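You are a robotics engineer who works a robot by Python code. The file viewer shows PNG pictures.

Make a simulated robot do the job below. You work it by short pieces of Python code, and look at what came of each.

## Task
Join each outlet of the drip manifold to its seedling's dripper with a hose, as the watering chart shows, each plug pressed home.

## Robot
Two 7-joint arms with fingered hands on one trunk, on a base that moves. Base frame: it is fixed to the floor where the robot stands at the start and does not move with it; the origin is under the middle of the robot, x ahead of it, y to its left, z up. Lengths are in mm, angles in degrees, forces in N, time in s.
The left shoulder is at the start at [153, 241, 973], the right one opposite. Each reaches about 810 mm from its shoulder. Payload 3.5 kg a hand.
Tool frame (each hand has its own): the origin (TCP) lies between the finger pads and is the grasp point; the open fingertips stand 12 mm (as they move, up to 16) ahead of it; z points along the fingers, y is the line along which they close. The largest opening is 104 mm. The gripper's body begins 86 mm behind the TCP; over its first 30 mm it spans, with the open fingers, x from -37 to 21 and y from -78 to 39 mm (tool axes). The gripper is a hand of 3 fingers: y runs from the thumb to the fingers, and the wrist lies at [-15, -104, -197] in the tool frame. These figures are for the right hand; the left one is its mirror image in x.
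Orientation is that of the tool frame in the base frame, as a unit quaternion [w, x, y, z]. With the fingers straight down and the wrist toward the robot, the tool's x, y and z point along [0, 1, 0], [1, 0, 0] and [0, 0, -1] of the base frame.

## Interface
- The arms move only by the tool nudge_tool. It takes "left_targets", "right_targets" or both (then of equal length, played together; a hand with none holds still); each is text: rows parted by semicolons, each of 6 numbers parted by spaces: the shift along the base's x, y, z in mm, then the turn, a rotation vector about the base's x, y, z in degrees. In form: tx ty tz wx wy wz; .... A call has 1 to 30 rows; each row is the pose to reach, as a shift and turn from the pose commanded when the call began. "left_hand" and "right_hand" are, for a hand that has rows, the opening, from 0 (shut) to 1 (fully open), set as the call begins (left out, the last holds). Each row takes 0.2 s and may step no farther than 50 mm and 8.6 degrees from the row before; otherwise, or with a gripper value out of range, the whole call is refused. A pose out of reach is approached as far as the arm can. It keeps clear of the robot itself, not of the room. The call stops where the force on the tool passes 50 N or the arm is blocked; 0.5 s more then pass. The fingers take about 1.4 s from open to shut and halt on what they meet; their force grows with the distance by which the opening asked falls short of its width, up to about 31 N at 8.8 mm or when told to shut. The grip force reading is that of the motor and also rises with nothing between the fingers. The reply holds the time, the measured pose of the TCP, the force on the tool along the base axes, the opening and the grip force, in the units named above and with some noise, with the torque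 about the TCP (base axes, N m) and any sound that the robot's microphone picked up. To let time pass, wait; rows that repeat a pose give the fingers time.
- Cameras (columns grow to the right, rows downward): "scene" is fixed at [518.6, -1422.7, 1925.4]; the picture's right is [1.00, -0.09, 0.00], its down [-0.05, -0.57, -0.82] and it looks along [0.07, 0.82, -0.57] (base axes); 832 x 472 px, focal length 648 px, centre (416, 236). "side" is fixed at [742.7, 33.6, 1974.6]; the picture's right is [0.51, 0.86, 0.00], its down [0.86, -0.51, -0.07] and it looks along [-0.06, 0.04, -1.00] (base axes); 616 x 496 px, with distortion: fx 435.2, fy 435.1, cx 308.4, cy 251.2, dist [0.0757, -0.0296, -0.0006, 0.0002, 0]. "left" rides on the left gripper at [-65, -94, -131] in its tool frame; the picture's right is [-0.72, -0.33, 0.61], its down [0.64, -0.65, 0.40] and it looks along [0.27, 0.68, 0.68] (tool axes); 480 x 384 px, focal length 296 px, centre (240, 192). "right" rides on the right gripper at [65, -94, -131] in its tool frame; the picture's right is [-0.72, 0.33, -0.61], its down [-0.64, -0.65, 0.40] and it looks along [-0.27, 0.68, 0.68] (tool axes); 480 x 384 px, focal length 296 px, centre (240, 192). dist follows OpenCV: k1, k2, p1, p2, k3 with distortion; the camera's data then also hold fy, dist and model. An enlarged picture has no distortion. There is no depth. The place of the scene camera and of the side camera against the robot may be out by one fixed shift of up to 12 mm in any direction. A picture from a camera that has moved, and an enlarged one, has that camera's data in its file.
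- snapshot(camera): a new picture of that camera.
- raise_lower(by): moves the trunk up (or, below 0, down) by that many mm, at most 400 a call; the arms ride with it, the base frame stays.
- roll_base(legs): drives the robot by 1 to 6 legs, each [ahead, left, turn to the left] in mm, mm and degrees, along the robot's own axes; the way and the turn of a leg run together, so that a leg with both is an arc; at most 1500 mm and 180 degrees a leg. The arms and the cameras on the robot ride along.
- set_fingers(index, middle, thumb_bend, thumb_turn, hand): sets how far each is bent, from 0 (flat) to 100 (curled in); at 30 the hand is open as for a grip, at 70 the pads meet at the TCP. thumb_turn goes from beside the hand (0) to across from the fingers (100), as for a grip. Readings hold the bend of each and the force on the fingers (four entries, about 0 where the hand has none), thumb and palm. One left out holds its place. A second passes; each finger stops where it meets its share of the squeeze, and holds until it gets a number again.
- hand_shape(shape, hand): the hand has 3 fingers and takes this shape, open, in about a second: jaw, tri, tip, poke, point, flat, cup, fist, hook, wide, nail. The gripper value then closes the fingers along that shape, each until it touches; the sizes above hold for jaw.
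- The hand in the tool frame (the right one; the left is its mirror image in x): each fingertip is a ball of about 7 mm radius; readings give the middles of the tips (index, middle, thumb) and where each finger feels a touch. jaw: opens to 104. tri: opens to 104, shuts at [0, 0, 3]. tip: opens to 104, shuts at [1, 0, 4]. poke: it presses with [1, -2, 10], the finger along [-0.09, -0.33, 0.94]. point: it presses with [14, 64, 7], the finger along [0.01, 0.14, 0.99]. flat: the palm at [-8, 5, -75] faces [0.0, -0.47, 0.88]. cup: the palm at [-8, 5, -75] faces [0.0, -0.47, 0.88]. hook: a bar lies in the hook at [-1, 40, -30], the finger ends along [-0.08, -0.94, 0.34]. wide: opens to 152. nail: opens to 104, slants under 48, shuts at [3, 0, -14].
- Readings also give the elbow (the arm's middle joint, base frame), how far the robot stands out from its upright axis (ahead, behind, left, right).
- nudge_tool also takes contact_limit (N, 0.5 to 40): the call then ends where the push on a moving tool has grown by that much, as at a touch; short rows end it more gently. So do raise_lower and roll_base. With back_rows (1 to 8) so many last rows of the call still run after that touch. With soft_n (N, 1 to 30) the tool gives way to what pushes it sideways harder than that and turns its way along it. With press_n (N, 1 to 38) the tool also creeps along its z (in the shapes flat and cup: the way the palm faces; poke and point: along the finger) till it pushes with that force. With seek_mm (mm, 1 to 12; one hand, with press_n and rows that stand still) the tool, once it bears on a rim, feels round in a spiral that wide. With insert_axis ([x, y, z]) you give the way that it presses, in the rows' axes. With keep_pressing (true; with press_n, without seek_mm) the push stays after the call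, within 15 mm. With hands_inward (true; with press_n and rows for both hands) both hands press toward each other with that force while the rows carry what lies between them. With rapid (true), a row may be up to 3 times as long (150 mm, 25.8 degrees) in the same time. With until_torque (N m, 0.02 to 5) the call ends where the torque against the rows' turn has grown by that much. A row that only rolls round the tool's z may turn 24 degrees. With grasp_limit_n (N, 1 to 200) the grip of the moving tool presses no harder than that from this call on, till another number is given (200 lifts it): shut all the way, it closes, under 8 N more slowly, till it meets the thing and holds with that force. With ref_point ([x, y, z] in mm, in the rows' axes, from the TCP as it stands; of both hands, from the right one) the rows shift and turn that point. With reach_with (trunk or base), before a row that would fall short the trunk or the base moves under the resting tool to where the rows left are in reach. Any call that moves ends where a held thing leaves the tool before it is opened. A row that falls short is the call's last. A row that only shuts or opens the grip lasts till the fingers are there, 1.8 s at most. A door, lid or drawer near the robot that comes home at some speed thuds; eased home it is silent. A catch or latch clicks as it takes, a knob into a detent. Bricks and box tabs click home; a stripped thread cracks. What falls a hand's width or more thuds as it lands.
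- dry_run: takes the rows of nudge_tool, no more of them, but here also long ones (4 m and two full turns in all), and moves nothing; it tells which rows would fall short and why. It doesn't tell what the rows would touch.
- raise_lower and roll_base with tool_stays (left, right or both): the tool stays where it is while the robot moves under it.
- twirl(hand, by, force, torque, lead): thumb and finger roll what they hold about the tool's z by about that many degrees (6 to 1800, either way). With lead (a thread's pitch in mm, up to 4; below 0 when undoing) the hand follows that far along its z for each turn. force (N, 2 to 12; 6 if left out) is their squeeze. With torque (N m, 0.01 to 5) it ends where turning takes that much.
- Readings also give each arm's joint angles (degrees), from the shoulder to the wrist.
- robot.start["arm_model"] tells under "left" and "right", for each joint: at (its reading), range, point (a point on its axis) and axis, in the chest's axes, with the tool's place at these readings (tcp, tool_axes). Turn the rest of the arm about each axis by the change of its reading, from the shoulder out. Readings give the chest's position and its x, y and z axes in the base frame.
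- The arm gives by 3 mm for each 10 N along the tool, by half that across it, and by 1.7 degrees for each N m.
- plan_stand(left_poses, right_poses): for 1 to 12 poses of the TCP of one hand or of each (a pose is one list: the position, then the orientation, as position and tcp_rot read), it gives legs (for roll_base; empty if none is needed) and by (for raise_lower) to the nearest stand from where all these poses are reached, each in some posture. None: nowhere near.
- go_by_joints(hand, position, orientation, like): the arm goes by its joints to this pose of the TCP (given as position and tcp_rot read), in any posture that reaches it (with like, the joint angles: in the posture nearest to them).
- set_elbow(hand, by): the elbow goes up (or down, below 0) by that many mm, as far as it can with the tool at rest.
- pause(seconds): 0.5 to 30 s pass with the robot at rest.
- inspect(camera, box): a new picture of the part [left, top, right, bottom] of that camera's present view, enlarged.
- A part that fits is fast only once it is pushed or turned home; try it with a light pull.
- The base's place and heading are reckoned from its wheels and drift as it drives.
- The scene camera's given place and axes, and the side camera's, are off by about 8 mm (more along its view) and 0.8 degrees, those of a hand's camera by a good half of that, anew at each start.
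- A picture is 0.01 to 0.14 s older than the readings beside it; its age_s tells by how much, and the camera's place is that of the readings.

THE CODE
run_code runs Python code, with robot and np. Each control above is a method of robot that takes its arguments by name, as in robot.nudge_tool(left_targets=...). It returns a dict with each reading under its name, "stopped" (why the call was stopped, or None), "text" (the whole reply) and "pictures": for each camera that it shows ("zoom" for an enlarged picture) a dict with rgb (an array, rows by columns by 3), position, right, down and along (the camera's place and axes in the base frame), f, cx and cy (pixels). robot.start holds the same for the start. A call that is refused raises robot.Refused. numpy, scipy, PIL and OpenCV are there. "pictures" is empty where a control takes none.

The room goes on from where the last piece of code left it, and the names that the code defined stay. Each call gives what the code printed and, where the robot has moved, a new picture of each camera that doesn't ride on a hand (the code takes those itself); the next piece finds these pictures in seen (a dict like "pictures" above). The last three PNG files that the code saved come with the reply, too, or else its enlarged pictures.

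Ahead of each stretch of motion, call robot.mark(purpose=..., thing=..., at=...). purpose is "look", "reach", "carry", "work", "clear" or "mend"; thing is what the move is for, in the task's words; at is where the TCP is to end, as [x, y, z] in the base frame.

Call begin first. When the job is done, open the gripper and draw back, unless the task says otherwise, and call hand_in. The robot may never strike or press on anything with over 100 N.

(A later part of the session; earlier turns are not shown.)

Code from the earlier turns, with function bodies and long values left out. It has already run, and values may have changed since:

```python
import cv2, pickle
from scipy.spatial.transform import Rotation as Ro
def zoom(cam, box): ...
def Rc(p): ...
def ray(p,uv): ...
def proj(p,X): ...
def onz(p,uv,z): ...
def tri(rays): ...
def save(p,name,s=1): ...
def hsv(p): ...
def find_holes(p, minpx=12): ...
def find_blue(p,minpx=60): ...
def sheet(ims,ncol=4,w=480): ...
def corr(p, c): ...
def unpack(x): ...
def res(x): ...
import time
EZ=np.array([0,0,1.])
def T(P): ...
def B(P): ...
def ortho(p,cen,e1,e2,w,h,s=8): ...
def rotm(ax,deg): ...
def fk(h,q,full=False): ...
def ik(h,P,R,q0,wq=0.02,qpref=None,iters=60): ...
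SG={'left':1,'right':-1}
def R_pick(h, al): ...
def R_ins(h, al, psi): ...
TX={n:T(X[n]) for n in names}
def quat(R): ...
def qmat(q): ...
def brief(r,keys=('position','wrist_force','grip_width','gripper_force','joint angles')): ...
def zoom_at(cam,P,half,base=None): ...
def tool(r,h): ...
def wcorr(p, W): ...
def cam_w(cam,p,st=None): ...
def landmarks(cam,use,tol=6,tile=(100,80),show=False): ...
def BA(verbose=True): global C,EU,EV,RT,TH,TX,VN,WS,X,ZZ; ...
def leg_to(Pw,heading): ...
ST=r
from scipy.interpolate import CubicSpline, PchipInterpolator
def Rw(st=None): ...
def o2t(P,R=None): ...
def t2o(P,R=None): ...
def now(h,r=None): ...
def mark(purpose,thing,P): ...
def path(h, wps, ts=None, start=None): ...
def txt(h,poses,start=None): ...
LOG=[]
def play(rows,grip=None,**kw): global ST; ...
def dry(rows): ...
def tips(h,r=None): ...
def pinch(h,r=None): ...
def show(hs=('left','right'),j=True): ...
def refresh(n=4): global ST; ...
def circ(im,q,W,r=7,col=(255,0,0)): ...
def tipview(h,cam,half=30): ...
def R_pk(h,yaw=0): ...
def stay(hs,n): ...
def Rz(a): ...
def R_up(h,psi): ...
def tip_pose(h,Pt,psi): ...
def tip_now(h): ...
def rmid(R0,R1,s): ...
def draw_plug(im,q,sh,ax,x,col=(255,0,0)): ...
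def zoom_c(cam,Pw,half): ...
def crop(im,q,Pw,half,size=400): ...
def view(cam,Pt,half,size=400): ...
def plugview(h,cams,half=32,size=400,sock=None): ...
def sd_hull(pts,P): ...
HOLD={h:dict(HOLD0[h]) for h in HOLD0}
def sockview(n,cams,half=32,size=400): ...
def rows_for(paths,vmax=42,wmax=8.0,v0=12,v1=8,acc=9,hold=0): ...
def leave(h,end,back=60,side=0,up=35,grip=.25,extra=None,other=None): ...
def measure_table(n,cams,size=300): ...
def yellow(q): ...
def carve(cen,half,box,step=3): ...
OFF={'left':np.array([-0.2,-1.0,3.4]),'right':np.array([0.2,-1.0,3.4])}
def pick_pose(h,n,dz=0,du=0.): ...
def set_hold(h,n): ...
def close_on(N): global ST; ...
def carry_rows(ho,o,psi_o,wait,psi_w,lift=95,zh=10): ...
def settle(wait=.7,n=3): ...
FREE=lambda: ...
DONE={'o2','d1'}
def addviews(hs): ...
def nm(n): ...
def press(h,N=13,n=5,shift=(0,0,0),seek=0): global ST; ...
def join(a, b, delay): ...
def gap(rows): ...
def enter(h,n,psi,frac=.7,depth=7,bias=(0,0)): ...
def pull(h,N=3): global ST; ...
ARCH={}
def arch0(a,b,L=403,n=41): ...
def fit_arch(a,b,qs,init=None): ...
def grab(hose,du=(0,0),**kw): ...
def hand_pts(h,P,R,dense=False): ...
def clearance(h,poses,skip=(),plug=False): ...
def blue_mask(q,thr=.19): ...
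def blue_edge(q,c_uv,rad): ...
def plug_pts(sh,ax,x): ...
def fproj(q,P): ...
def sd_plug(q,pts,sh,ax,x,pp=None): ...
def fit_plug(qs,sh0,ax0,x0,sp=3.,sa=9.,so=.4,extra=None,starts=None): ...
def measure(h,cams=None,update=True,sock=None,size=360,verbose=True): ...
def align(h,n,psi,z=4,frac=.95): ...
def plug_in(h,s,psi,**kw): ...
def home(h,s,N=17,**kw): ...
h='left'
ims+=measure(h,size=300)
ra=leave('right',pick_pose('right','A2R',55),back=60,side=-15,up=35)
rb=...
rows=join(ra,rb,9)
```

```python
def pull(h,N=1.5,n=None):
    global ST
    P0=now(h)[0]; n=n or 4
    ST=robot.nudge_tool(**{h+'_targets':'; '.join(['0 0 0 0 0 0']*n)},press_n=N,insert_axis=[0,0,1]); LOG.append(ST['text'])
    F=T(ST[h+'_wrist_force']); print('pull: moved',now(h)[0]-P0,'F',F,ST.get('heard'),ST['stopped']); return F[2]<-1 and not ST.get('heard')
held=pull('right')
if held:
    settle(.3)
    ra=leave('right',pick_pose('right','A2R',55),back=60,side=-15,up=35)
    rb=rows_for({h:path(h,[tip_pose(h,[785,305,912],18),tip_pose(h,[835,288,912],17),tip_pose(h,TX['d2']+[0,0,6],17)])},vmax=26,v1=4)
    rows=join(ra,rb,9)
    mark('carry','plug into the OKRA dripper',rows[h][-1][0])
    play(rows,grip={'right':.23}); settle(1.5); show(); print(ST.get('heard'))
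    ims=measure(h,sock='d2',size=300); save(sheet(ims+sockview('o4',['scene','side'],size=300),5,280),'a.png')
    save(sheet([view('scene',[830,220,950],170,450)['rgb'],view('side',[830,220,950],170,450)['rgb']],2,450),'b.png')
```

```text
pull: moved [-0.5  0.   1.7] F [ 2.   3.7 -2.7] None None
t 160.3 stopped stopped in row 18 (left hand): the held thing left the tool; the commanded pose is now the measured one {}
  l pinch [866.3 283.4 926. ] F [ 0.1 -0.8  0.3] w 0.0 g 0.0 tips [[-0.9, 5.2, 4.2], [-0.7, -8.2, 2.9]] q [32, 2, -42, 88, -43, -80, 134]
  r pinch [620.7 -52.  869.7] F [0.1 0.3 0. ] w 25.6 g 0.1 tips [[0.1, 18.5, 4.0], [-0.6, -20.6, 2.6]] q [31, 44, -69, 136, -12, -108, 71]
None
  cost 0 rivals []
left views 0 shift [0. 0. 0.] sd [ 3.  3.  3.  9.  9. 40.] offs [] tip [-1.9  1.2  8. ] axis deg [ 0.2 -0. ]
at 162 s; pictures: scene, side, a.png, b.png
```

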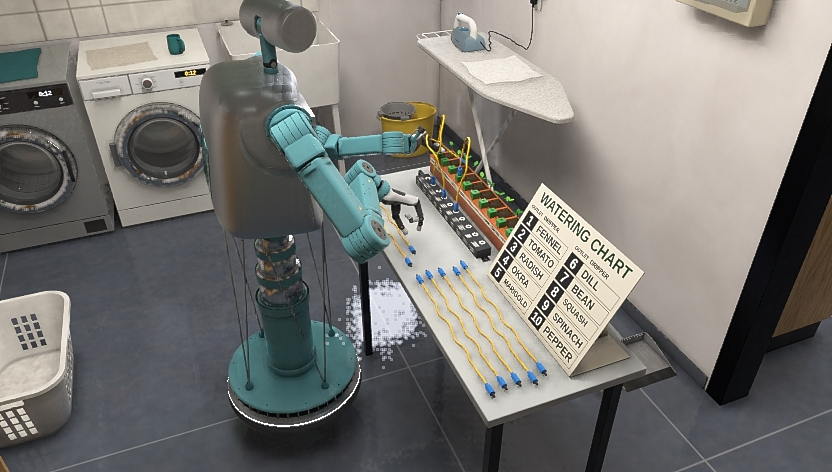

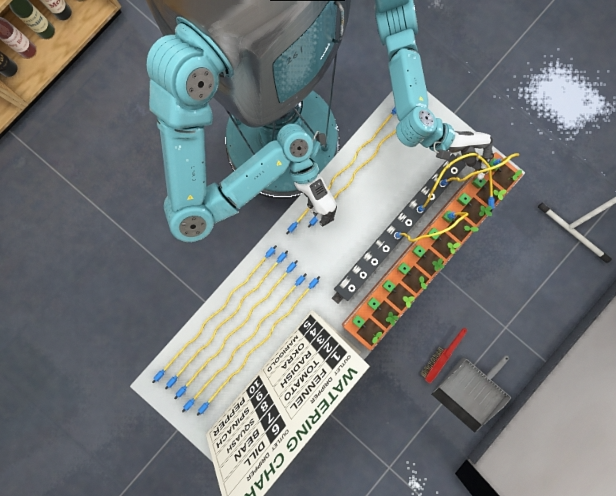

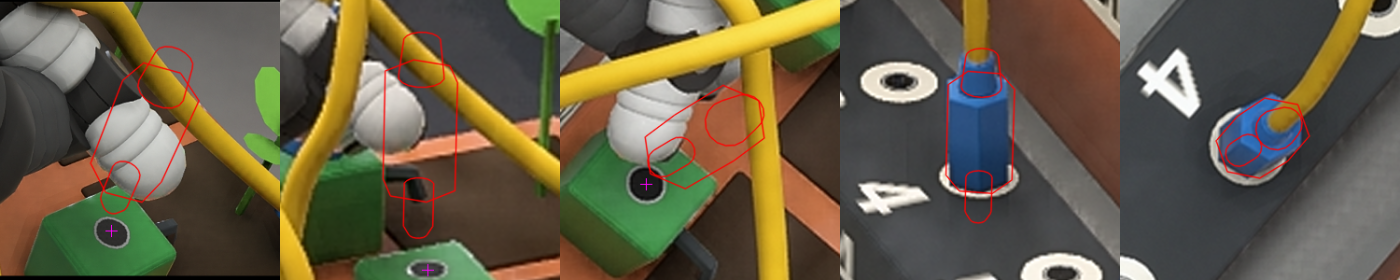

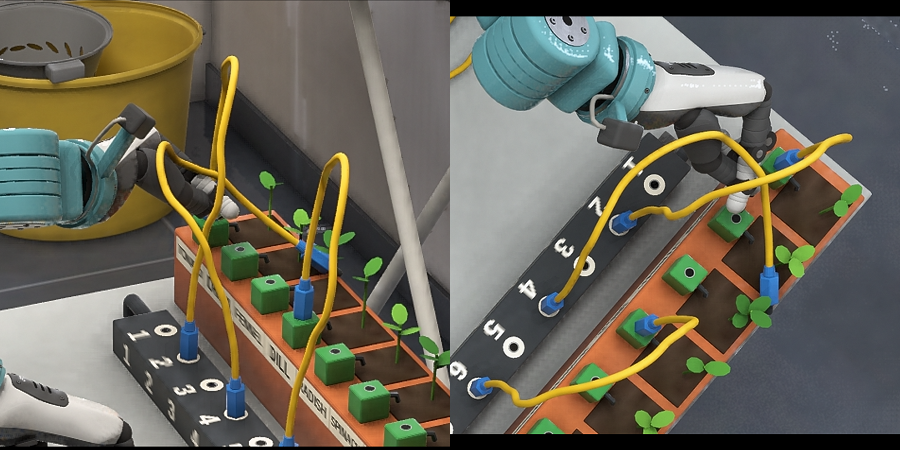

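```python
q1=view('scene',[880,260,930],110,700); q2=view('side',[880,260,930],110,700)
save(sheet([q1['rgb'],q2['rgb']],2,700),'a.png')
a=robot.snapshot(camera='left')['pictures']['left']; b=robot.snapshot(camera='right')['pictures']['right']
save(np.hstack([a['rgb'],b['rgb']]),'b.png',1.4)
print(ST['left_fingertips'],ST['left_finger forces'],ST.get('left_touch'))
```

```text
[[-0.9, 5.2, 4.2], [9.3, -4.5, -48.3], [-0.7, -8.2, 2.9]] [0.0, 0.0, 0.0, 0.0, 0.0, 0.0] None
at 162 s; pictures: a.png, b.png
```

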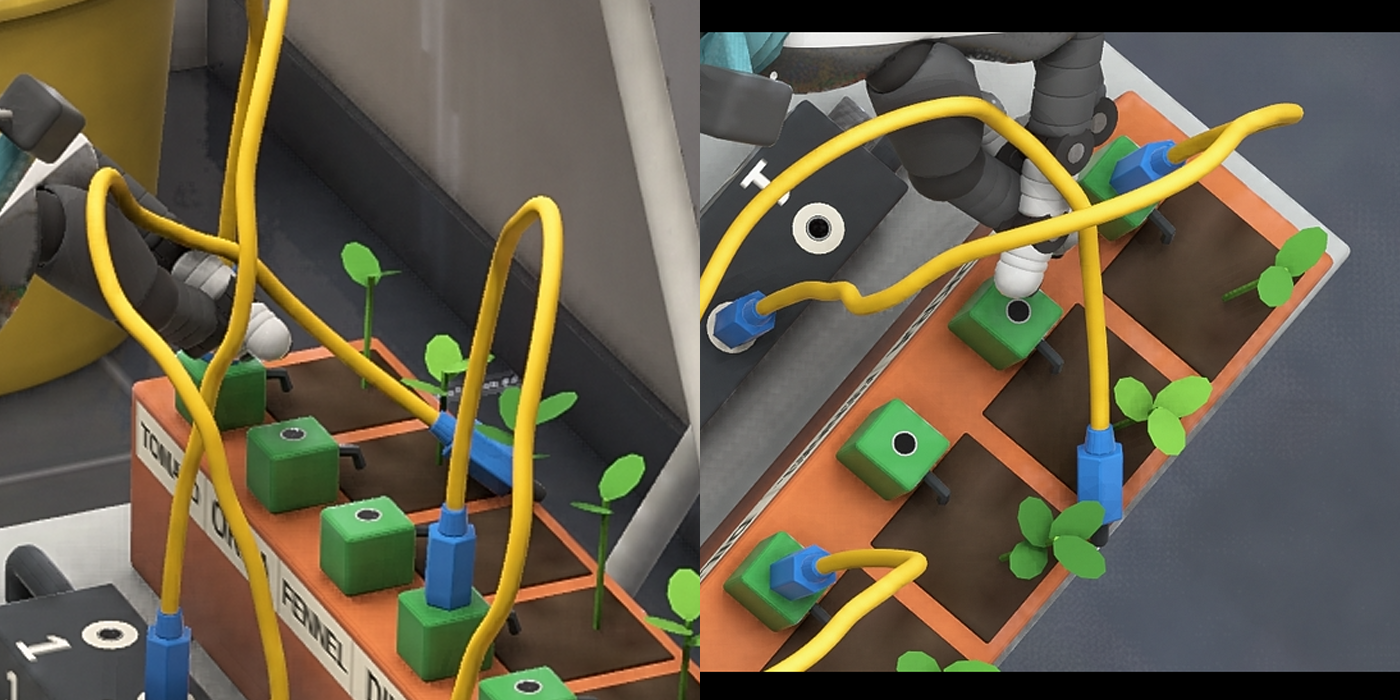

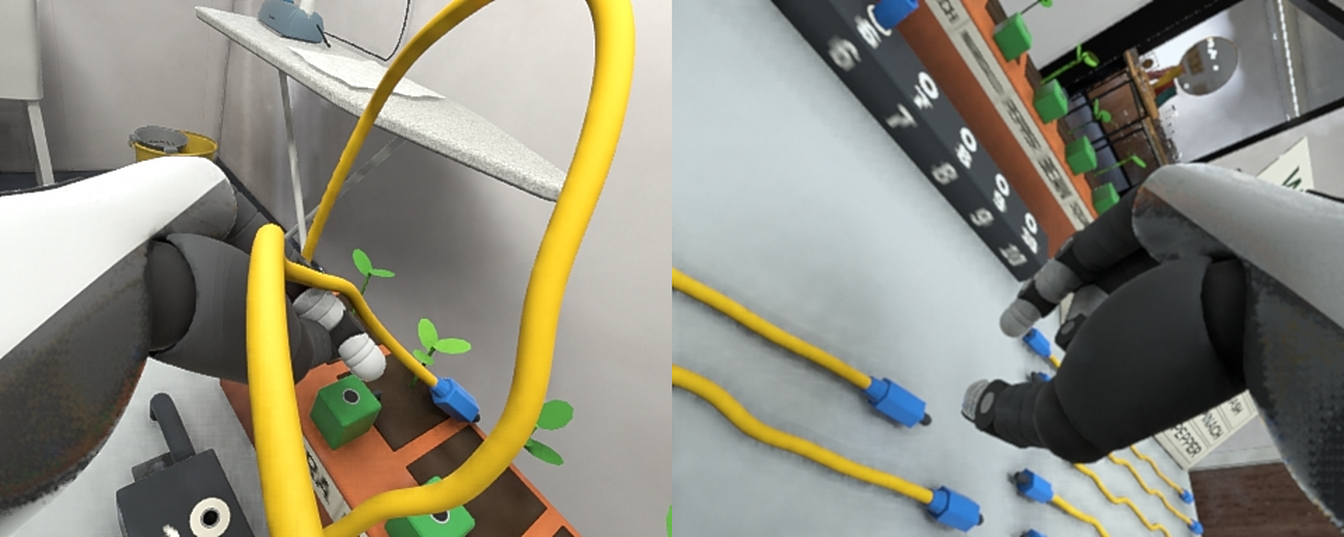

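```python
Pc,e=tri([ray(q1,(441,421)),ray(q2,(400,428))]); Pt,e2=tri([ray(q1,(543,493)),ray(q2,(400,546))]); print(T(Pc),e,T(Pt),e2,np.linalg.norm(Pt-Pc))
ax=(Pt-Pc)/np.linalg.norm(Pt-Pc); sh=(Pc+Pt)/2+10.5*ax; x=np.cross(ax,EZ); x/=np.linalg.norm(x)
qs=[view(c,T(sh-10*ax),28,330) for c in ('left','scene','side')]
(sh,ax,x),p,sd,k=fit_plug(qs,sh,ax,x,starts=[(0,0)]); print('shoulder',T(sh),'axis',np.round(T(ax),2).tolist(),p[5],sd); ims=[]
for q in qs:
    im=q['rgb'].copy(); draw_plug(im,q,sh,ax,x); ims.append(im)
LOOSE=(T(sh),T(ax))
def trace(pts,qs,L=403,n=41):
    pts=np.array(pts,float); d=np.r_[0,np.cumsum(np.linalg.norm(np.diff(pts,axis=0),axis=1))]
    P0=CubicSpline(d,pts)(np.linspace(0,d[-1],n)); P=fit_arch('tmp','tmp',qs,init=P0); ARCH.pop('tmp'); return P
col=T(sh-32*ax)
qs=[view(c,[850,230,940],150,600) for c in ('scene','side')]
HP=trace([TX['o4']+[0,0,32],[803,150,910],[795,190,965],[790,250,985],[825,298,968],[872,297,935],col],qs)
print(np.round(HP[::2]).astype(int).tolist()); ims2=[]
for q in qs+[cam_w('left',a)]:
    im=q['rgb'].copy()
    for uv in proj(q,B(HP)): cv2.circle(im,(int(uv[0]),int(uv[1])),2,(255,0,0),-1)
    ims2.append(im)
save(sheet(ims,3,300),'a.png'); save(sheet(ims2,3,480),'b.png')
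```

```text
[914.8 265.7 895.5] [np.float64(0.6409411561100028), np.float64(0.6409411561100377)] [943.  245.  874.2] [np.float64(0.3608344833582796), np.float64(0.36083448335824175)] 41.00525999342714
  cost 79 rivals []
shoulder [935.9 251.  877.9] axis [0.69, -0.48, -0.54] 49.74886667384815 [0.3 0.4 0.5 0.4 0.4 0.8]
[[809, 145, 862], [806, 144, 882], [804, 145, 901], [801, 148, 921], [796, 153, 939], [791, 160, 957], [786, 170, 974], [780, 184, 987], [776, 201, 997], [778, 219, 1004], [783, 238, 1007], [793, 255, 1005], [803, 271, 997], [814, 281, 984], [828, 288, 971], [843, 291, 959], [859, 291, 946], [874, 287, 933], [887, 282, 920], [901, 275, 907], [914, 266, 895]]
at 162 s; pictures: a.png, b.png
```

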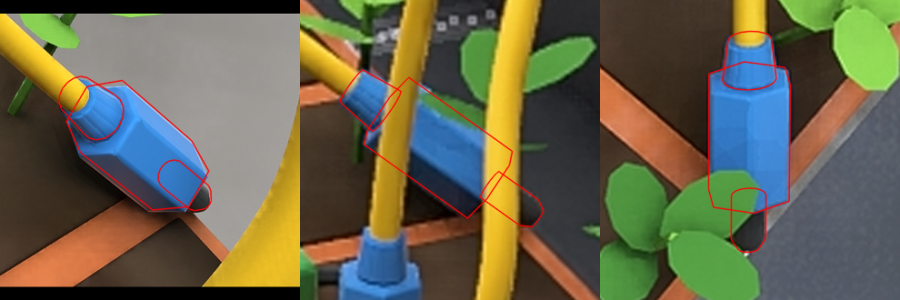

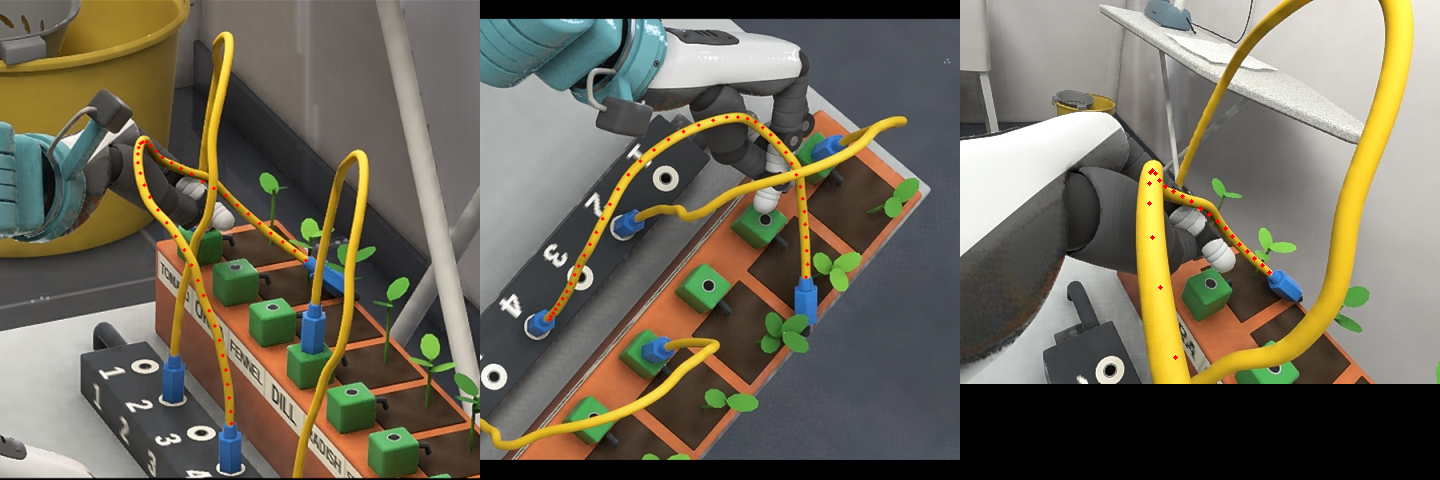

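```python
def R_head(h,head,pitch,roll=0):
    z=np.array([np.cos(np.radians(pitch))*np.cos(np.radians(head)),np.cos(np.radians(pitch))*np.sin(np.radians(head)),-np.sin(np.radians(pitch))])
    y=SG[h]*np.array([-np.sin(np.radians(head)),np.cos(np.radians(head)),0]); return np.array([np.cross(y,z),y,z]).T@Ro.from_euler('z',roll,degrees=True).as_matrix()@rotm([1,0,0],-2.0)
def hose_gap(h,P,R,H):
    Hd=np.vstack([np.linspace(H[i],H[i+1],4) for i in range(len(H)-1)]); out={}
    for k,W,r in hand_pts(h,P,R,True):
        if np.linalg.norm(W-P)<24: continue
        d=np.linalg.norm(Hd-W,axis=1).min()-r-2.8; out[k]=min(out.get(k,99),round(d))
    return out
P,R=now('left'); print('now',hose_gap('left',P,R,HP),'hose in tool',np.round((HP[26:41:2]-P)@R).astype(int).tolist())
for i in (35,36,37):
    t=HP[i+1]-HP[i-1]; t/=np.linalg.norm(t); print(i,HP[i],'heading',np.degrees(np.arctan2(t[1],t[0])).round(),'pitch',np.degrees(np.arcsin(-t[2])).round())
    for head,pitch in ((-20,20),(-25,15),(-25,10)):
        R1=R_head('left',head,pitch); P1=HP[i]-R1@OFF['left']; print('   ',head,pitch,hose_gap('left',P1,R1,HP),clearance('left',[(P1,R1)]*3))
```

```text
now {'thumb': 17, 'index': 7, 'middle': 15, 'palm': 15, 'cam': 21} hose in tool [[-23, -15, -70], [-18, -5, -53], [-15, 1, -35], [-13, 5, -15], [-10, 5, 5], [-6, 3, 24], [-4, -1, 44], [-3, -7, 62]]
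35 [880.4 285.  926.3] heading -21.0 pitch 43.0
    -20 20 {'thumb': 9, 'index': 9, 'middle': 14, 'palm': 23, 'cam': 13} {'plug d1': (10, 'middle', 2), 'hose o2': (11, 'middle', 0)}
    -25 15 {'thumb': 9, 'index': 11, 'middle': 17, 'palm': 32, 'cam': 21} {'plug d1': (5, 'middle', 2), 'hose o2': (7, 'middle', 0)}
    -25 10 {'thumb': 10, 'index': 12, 'middle': 19, 'palm': 37, 'cam': 26} {'plug d1': (4, 'middle', 2), 'hose o2': (8, 'middle', 2)}
36 [887.2 282.2 919.6] heading -24.0 pitch 41.0
    -20 20 {'thumb': 10, 'index': 8, 'middle': 14, 'palm': 21, 'cam': 3} {'plug d1': (6, 'middle', 2), 'hose o2': (10, 'middle', 2)}
    -25 15 {'thumb': 10, 'index': 10, 'middle': 17, 'palm': 30, 'cam': 12} {'plug d1': (2, 'middle', 2), 'hose o2': (8, 'middle', 2)}
    -25 10 {'thumb': 10, 'index': 11, 'middle': 20, 'palm': 35, 'cam': 19} {'plug d1': (1, 'middle', 0), 'hose o2': (10, 'middle', 2)}
37 [894.2 279.  913.2] heading -26.0 pitch 39.0
    -20 20 {'thumb': 10, 'index': 7, 'middle': 14, 'palm': 19, 'cam': -6} {'plug d1': (6, 'middle', 2), 'hose o2': (12, 'middle', 2)}
    -25 15 {'thumb': 10, 'index': 9, 'middle': 17, 'palm': 27, 'cam': 3} {'plug d1': (1, 'middle', 0), 'hose o2': (10, 'middle', 2)}
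    -25 10 {'thumb': 10, 'index': 10, 'middle': 19, 'palm': 33, 'cam': 12} {'plug d1': (1, 'middle', 0), 'hose o2': (12, 'index', 2)}
at 162 s; pictures: none, as the robot has not moved
```

```python
h='left'; R1=R_head(h,-19,21); G=(HP[35]+HP[36])/2; P1=G-R1@OFF[h]; P,R=now(h)
rows={h:[(P,R),(P,R)]+rows_for({h:path(h,[(P1,R1)])},vmax=20,wmax=5,v0=6,v1=4)[h]}
mark('mend','hose whose plug slipped',P1)
play(rows,grip={h:.2}); settle(); show((h,))
P,R=now(h); ims=[]
for cam in ('left','scene','side'):
    q=view(cam,pinch(h),30,400); im=q['rgb'].copy()
    for t in tips(h)[[0,2]]: circ(im,q,B(P+R@t),7,(0,255,0))
    for uv in proj(q,B(HP)): cv2.circle(im,(int(uv[0]),int(uv[1])),2,(255,0,0),-1)
    cv2.drawMarker(im,tuple(int(v) for v in proj(q,B(pinch(h)))),(255,0,255),cv2.MARKER_CROSS,12,1); ims.append(im)
save(sheet(ims,3,400),'a.png')
```

```text
t 164.2 stopped None {}
  l pinch [884.4 284.5 921.2] F [-0.  -0.4  0.1] w 18.4 g 0.2 tips [[-0.2, 16.6, 4.0], [-0.7, -18.0, 3.2]] q [30, 4, -43, 83, -49, -68, 150]
at 164 s; pictures: scene, side, a.png
```

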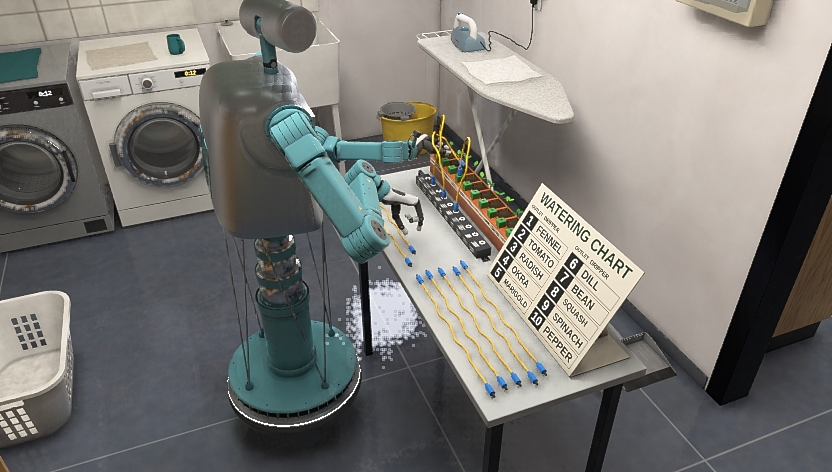

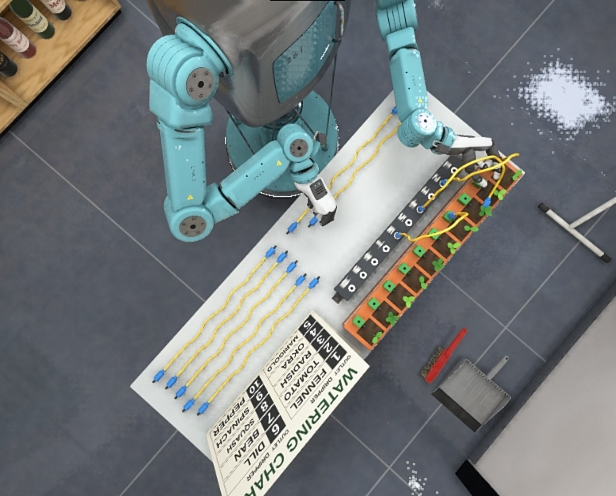

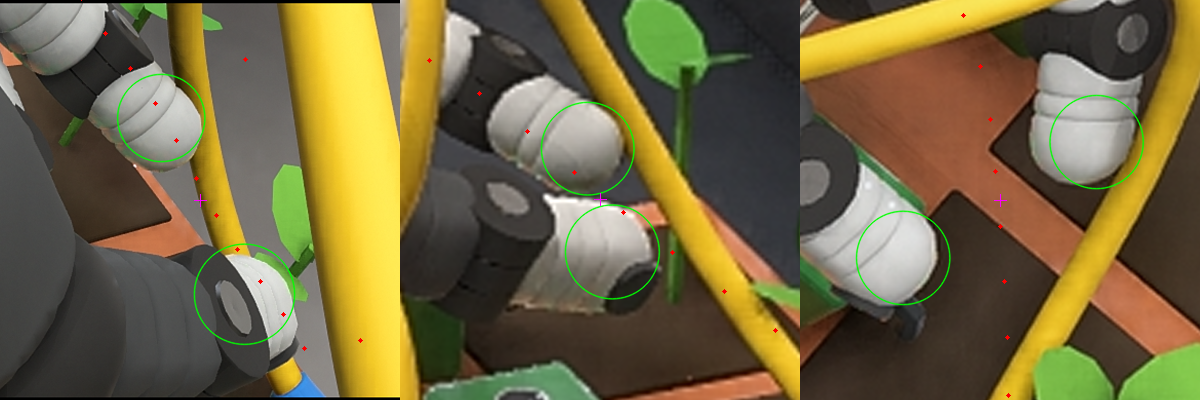

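```python
q1=view('scene',[870,260,940],110,600); q2=view('side',[870,260,940],110,600); a=robot.snapshot(camera='left')['pictures']['left']
save(sheet([q1['rgb'],q2['rgb'],a['rgb']],3,600),'a.png')
```

```text
at 164 s; pictures: a.png
```

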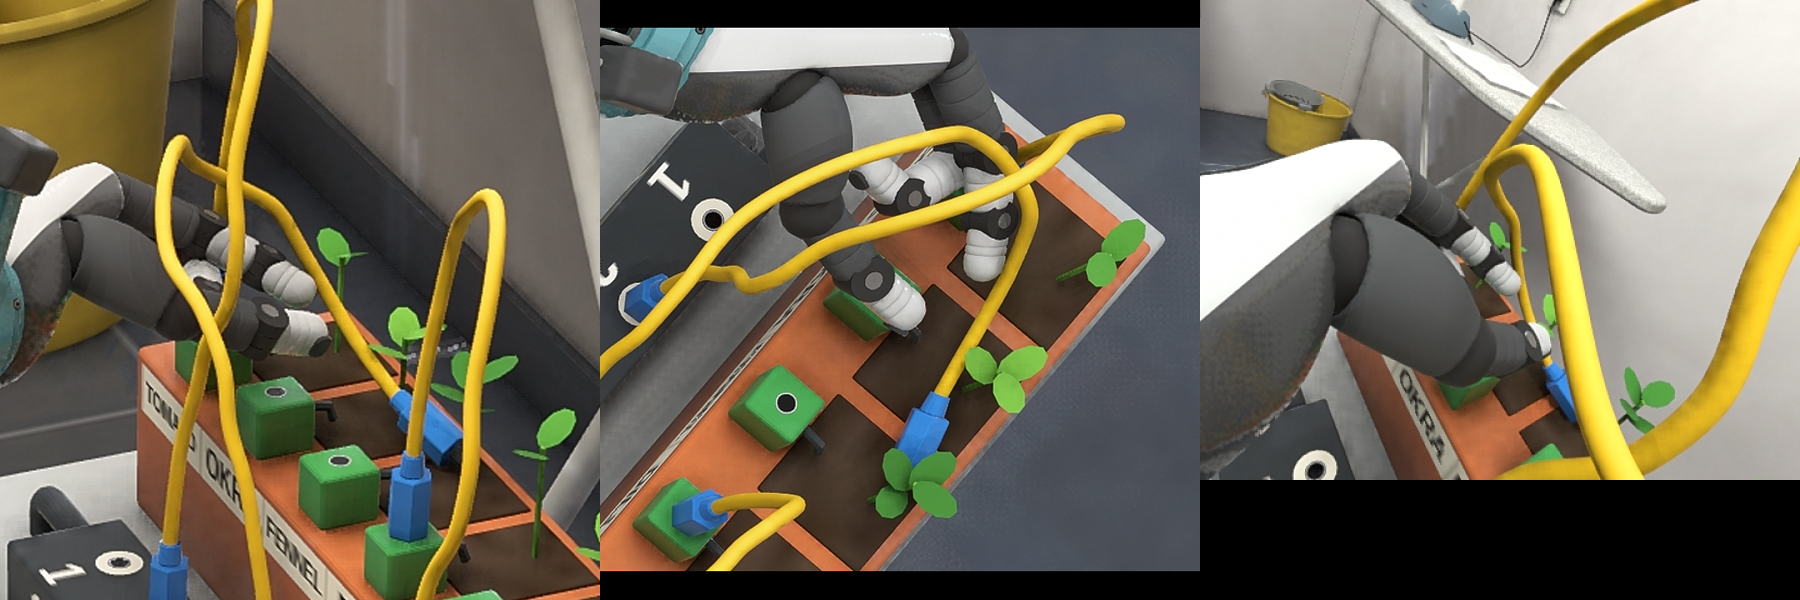

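```python
Pc,e=tri([ray(q1,(399,394)),ray(q2,(340,396))]); Pb,e2=tri([ray(q1,(447,452)),ray(q2,(313,456))]); print(T(Pc),e,T(Pb),e2,np.linalg.norm(Pb-Pc))
ax=(Pb-Pc)/np.linalg.norm(Pb-Pc); sh=(Pc+Pb)/2+16*ax; x=np.cross(ax,EZ); x/=np.linalg.norm(x)
qs=[view(c,T(sh-10*ax),28,330) for c in ('left','scene','side')]
(sh,ax,x),p,sd,k=fit_plug(qs,sh,ax,x,starts=[(0,0)]); print('shoulder',T(sh),'axis',np.round(T(ax),2).tolist(),sd)
LOOSE=(T(sh),T(ax)); col=T(sh-32*ax)
qs=[view(c,[850,230,940],150,600) for c in ('scene','side')]
HP=trace([TX['o4']+[0,0,32],[806,150,910],[800,180,975],[808,250,1005],[845,295,985],[888,298,945],col],qs)
print(np.round(HP[::2]).astype(int).tolist())
A2=fit_arch('o2','d1',[view(c,[850,250,960],150,600) for c in ('scene','side')],init=ARCH['o2']); print(np.round(A2[::4]).astype(int).tolist())
D=np.linalg.norm(HP[:,None]-A2[None],axis=2); i,j=np.unravel_index(D.argmin(),D.shape); print('hose-hose',D.min()-5.5,HP[i],A2[j])
P,R=now('left'); print(hose_gap('left',P,R,HP),np.round((HP[18:41:2]-P)@R).astype(int).tolist())
ims2=[]
for q in qs+[cam_w('left',a)]:
    im=q['rgb'].copy()
    for H_,c in ((HP,(255,0,0)),(A2,(0,0,255))):
        for uv in proj(q,B(H_)): cv2.circle(im,(int(uv[0]),int(uv[1])),2,c,-1)
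    ims2.append(im)
save(sheet(ims2,3,480),'b.png')
```

```text
[912.9 262.7 891.6] [np.float64(0.1040238853444102), np.float64(0.10402388534430447)] [924.1 244.7 873.9] [np.float64(0.9328431976833422), np.float64(0.9328431976833708)] 27.61427694327888
  cost 4583 rivals [(22, 0.9), (105, 4.3)]
shoulder [918.3 243.2 866.4] axis [0.03, -0.66, -0.75] [0.3 0.4 0.5 0.9 0.9 1.7]
[[809, 145, 862], [808, 147, 882], [806, 149, 902], [805, 154, 921], [803, 161, 939], [803, 171, 956], [803, 185, 971], [801, 201, 983], [801, 219, 992], [805, 237, 999], [813, 255, 1002], [823, 272, 1000], [833, 288, 994], [844, 301, 983], [857, 310, 972], [873, 314, 960], [886, 311, 945], [895, 303, 930], [901, 291, 915], [908, 277, 902], [917, 264, 890]]
[[809, 237, 862], [812, 234, 902], [817, 226, 942], [823, 214, 980], [825, 218, 1019], [840, 237, 1050], [857, 272, 1056], [866, 306, 1037], [874, 326, 1004], [875, 336, 965], [870, 338, 925]]
hose-hose 17.86200456602152 [872.5 313.6 959.7] [875.2 336.2 965. ]
{'thumb': 33, 'index': 11, 'middle': 27, 'palm': 31, 'cam': 30} [[-51, -69, -82], [-55, -49, -81], [-55, -30, -76], [-50, -12, -69], [-43, 4, -60], [-35, 17, -46], [-29, 24, -29], [-21, 25, -11], [-10, 20, 5], [1, 10, 19], [9, -1, 33], [15, -11, 50]]
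at 164 s; pictures: b.png
```

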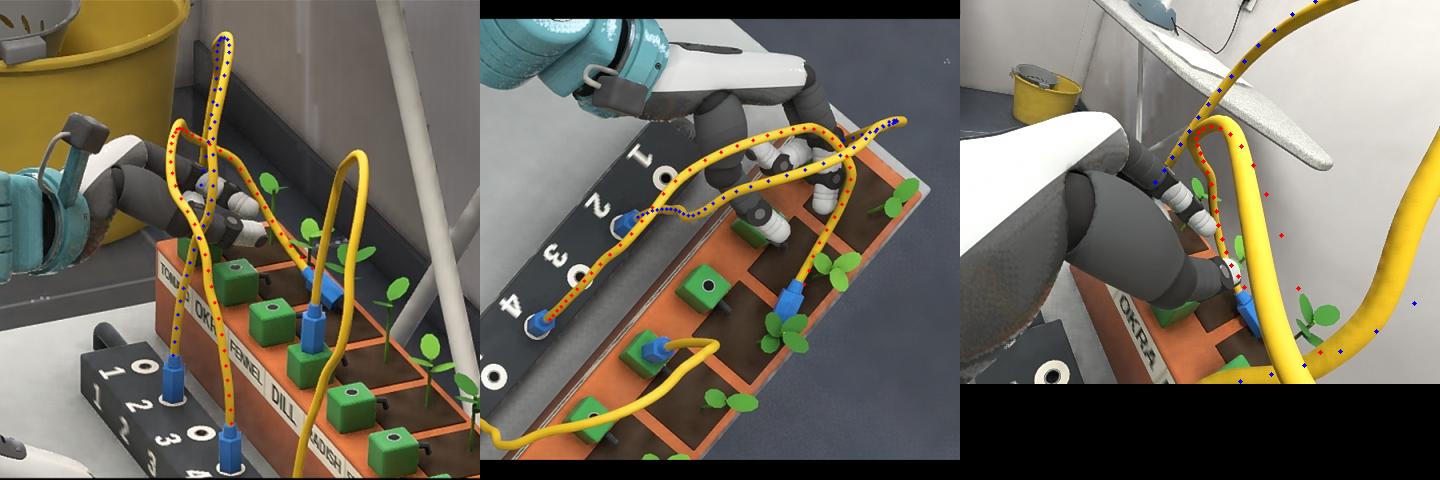

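```python
P,R=now(h); G=np.array([903,284,911.]); res={}
for head,pitch in ((-6,27),(-10,27),(-10,33),(-14,30)):
    R1=R_head(h,head,pitch); P1=G-R1@OFF[h]; print(head,pitch,hose_gap(h,P1,R1,HP),clearance(h,[(P1,R1)]*3))
```

```text
-6 27 {'thumb': 17, 'index': 1, 'middle': 19, 'palm': 3, 'cam': 6} {'plug d1': (8, 'middle', 0), 'hose o2': (5, 'cam', 0)}
-10 27 {'thumb': 17, 'index': 0, 'middle': 18, 'palm': 8, 'cam': 7} {'plug d1': (6, 'middle', 2), 'hose o2': (5, 'cam', 0)}
-10 33 {'thumb': 17, 'index': -2, 'middle': 15, 'palm': -4, 'cam': 10} {'plug d1': (7, 'middle', 2), 'hose o2': (1, 'cam', 0)}
-14 30 {'thumb': 17, 'index': -2, 'middle': 15, 'palm': 7, 'cam': 9} {'plug d1': (4, 'middle', 0), 'hose o2': (4, 'cam', 0)}
at 164 s; pictures: none, as the robot has not moved
```

```python
R1=R_head(h,-9,22); P1=G-R1@OFF[h]
rows=rows_for({h:path(h,[(P+[3,0,-7],rmid(R,R1,.4)),(P1,R1)])},vmax=10,wmax=4,v0=4,v1=3); print(len(rows[h]),hose_gap(h,P1,R1,HP),clearance(h,rows[h]))
mark('mend','hose whose plug slipped',P1)
play(rows,contact_limit=4); settle(); show((h,))
def pinchview(h,H=None,size=400,half=34):
    P,R=now(h); ims=[];qs=[]
    for cam in (h,'scene','side'):
        q=view(cam,pinch(h),half,size); im=q['rgb'].copy(); qs.append(q)
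        for t in tips(h)[[0,2]]: circ(im,q,B(P+R@t),7,(0,255,0))
        if H is not None:
            for uv in proj(q,B(H)): cv2.circle(im,(int(uv[0]),int(uv[1])),2,(255,0,0),-1)
        cv2.drawMarker(im,tuple(int(v) for v in proj(q,B(pinch(h)))),(255,0,255),cv2.MARKER_CROSS,12,1); ims.append(im)
    return ims,qs
ims,qs=pinchview(h,HP); save(sheet(ims,3,400),'a.png')
```

```text
4 {'thumb': 16, 'index': 2, 'middle': 20, 'palm': 17, 'cam': 5} {'plug d1': (6, 'middle', 2), 'hose o2': (9, 'thumb', 3)}
t 165.8 stopped None {}
  l pinch [902.3 284.1 914.5] F [-2.1  1.2  0. ] w 19.0 g 0.1 tips [[-0.2, 16.6, 4.0], [-0.7, -18.0, 3.2]] q [38, -3, -45, 68, -52, -76, 158]
at 166 s; pictures: scene, side, a.png
```

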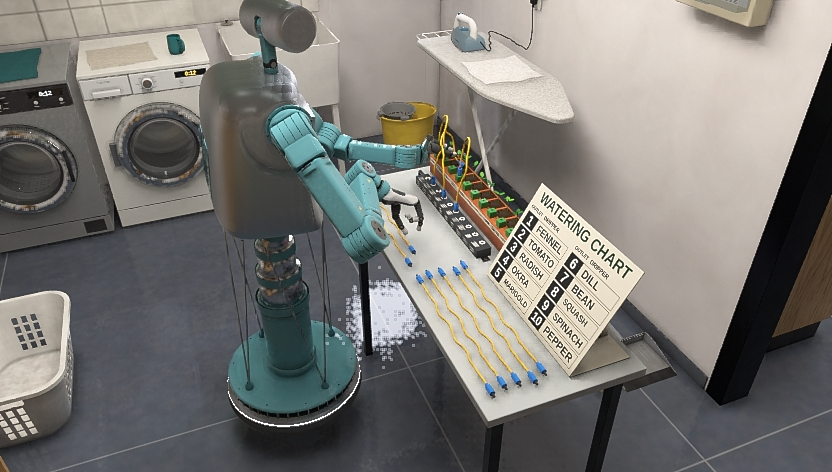

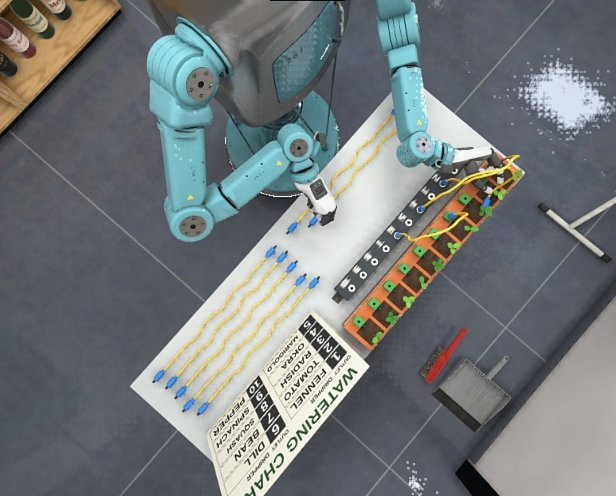

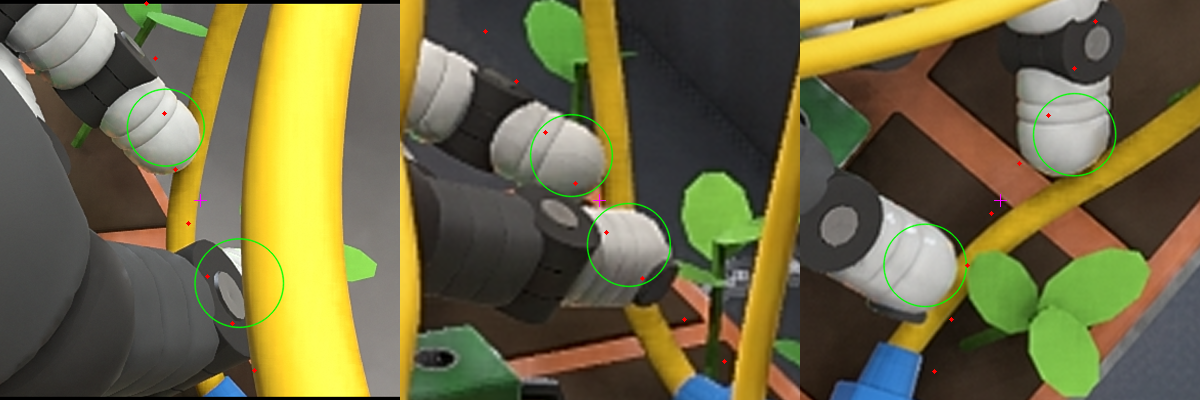

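```python
q1=view('scene',[850,260,960],120,640); q2=view('side',[850,260,960],120,640); a=robot.snapshot(camera='left')['pictures']['left']
save(sheet([q1['rgb'],q2['rgb'],a['rgb']],3,640),'a.png'); print(ST['left_finger forces'],ST.get('left_touch'),ST['left_ft_torque'],ST['left_wrist_force'])
```

```text
[0.1, 0.0, 0.0, 0.0, 0.1, 0.0] None [0.0, 0.0, 0.06] [-2.4, 0.5, 0.0]
at 166 s; pictures: a.png
```

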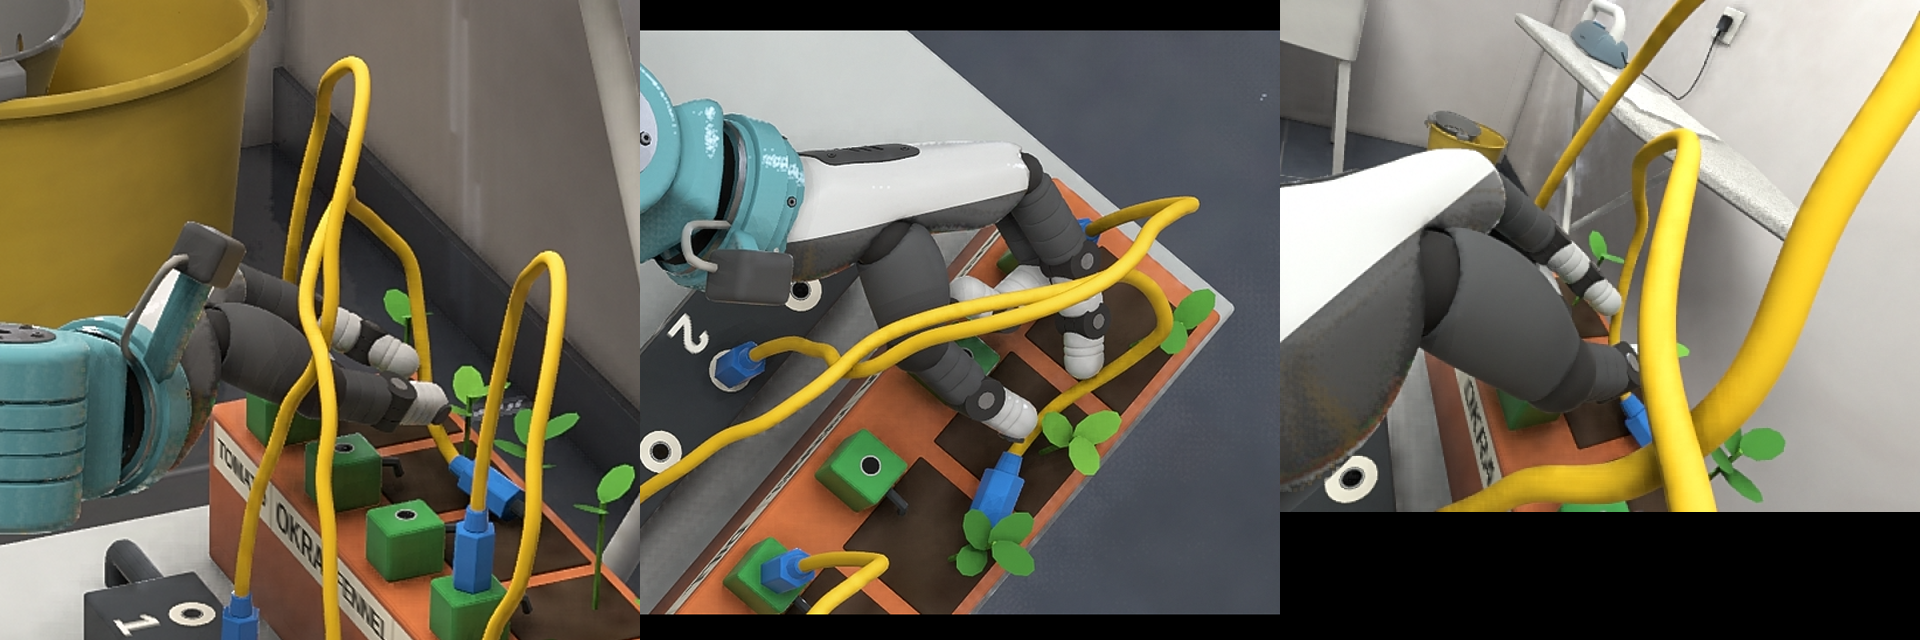

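```python
P,R=now(h); R1=R_head(h,-12,24); P1=np.array([815,298,915.])-R1@OFF[h]
rows=rows_for({h:path(h,[(P+[-35,5,2],R),(P1,R1)])},vmax=18,wmax=4,v0=6,v1=5); print(len(rows[h]),clearance(h,rows[h]))
mark('mend','hose whose plug slipped',P1)
play(rows); time.sleep(2); settle(); show((h,)); print(ST.get('heard'))
q1=view('scene',[830,260,920],130,600); q2=view('side',[830,260,920],130,600); a=robot.snapshot(camera='left')['pictures']['left']
save(sheet([q1['rgb'],q2['rgb'],a['rgb']],3,600),'a.png')
```

```text
6 {'plug d1': (8, 'middle', 0), 'hose o2': (9, 'thumb', 0)}
t 167.5 stopped None {}
  l pinch [818.1 297.9 913.5] F [ 0.5  0.8 -0.3] w 19.0 g 0.0 tips [[0.1, 17.9, 4.6], [-0.7, -18.0, 3.2]] q [24, 6, -48, 95, -52, -84, 149]
None
at 168 s; pictures: scene, side, a.png
```

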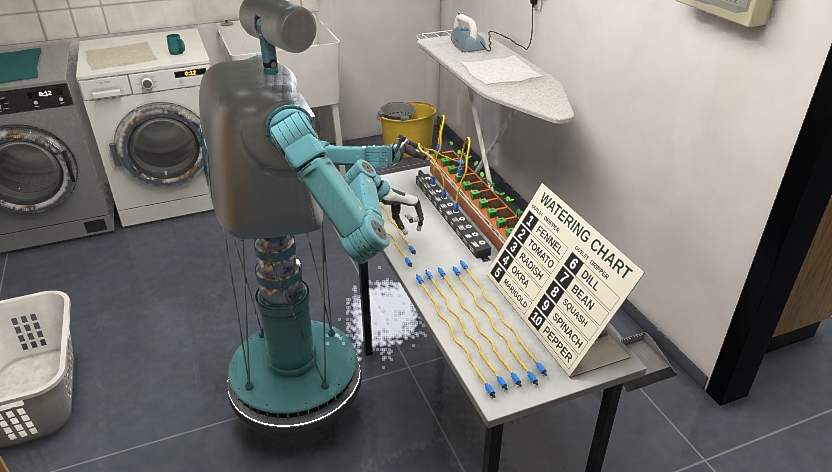

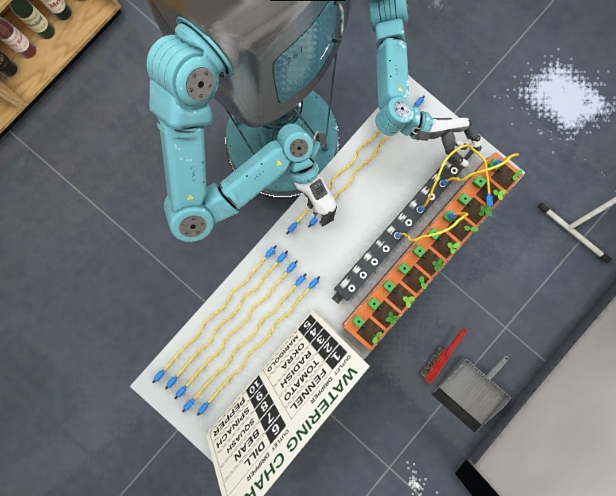

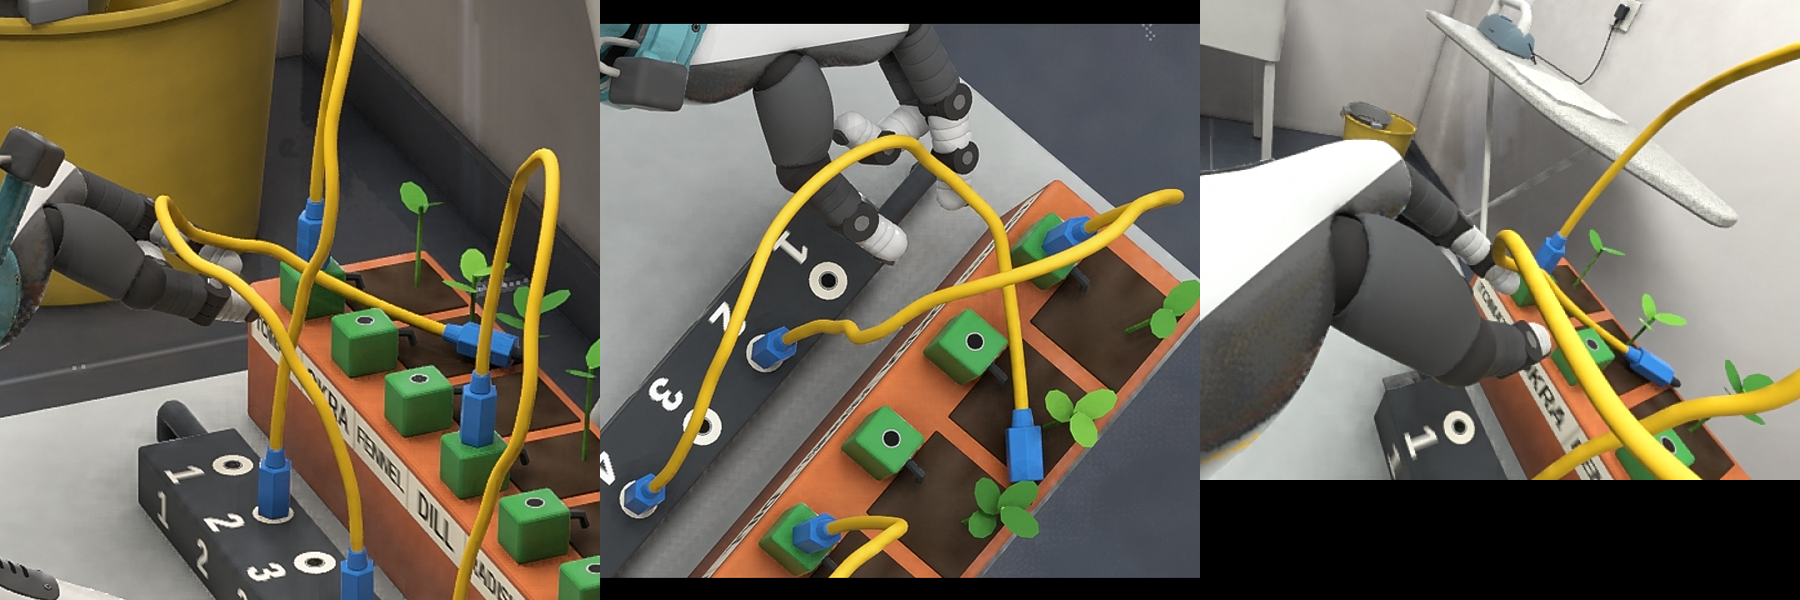

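```python
Pc,e=tri([ray(q1,(447,332)),ray(q2,(422,410))]); Pb,e2=tri([ray(q1,(510,356)),ray(q2,(426,478))]); print(T(Pc),e,T(Pb),e2,np.linalg.norm(Pb-Pc))
col=T(Pc)
qs=[view(c,[850,230,920],150,600) for c in ('scene','side')]; qa=cam_w('left',a)
HP=trace([TX['o4']+[0,0,32],[800,165,905],[780,220,940],[775,280,950],[810,312,932],[860,308,908],col],qs+[qa])
print(np.round(HP[::2]).astype(int).tolist())
P,R=now('left'); print(hose_gap('left',P,R,HP),np.round((HP[16:36:1]-P)@R).astype(int).tolist())
ims2=[]
for q in qs+[qa]:
    im=q['rgb'].copy()
    for uv in proj(q,B(HP)): cv2.circle(im,(int(uv[0]),int(uv[1])),2,(255,0,0),-1)
    ims2.append(im)
save(sheet(ims2,3,450),'b.png')
ims,_=pinchview(h,HP,360,40); save(sheet(ims,3,360),'a.png')
```

```text
[907.5 273.9 882.4] [np.float64(0.13791477326281693), np.float64(0.1379147732630468)] [929.6 254.2 875.7] [np.float64(0.041756402112856084), np.float64(0.04175640211296325)] 30.354620519459523
[[809, 145, 862], [808, 154, 879], [805, 165, 894], [797, 175, 908], [790, 185, 923], [786, 194, 940], [779, 204, 956], [770, 217, 967], [764, 234, 972], [765, 253, 972], [769, 271, 967], [776, 287, 958], [786, 299, 948], [800, 308, 936], [815, 314, 926], [832, 317, 918], [849, 315, 909], [864, 308, 899], [879, 297, 893], [894, 286, 888], [908, 274, 882]]
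{'thumb': 18, 'index': 1, 'middle': 15, 'palm': 32, 'cam': 56} [[-37, -72, -59], [-37, -62, -61], [-36, -53, -61], [-35, -43, -60], [-32, -34, -58], [-29, -26, -54], [-25, -18, -50], [-22, -11, -45], [-19, -4, -39], [-16, 2, -31], [-13, 7, -23], [-11, 11, -15], [-9, 15, -6], [-9, 18, 3], [-9, 21, 12], [-8, 22, 21], [-7, 22, 31], [-6, 20, 40], [-5, 18, 50], [-5, 14, 59]]
at 168 s; pictures: b.png, a.png
```

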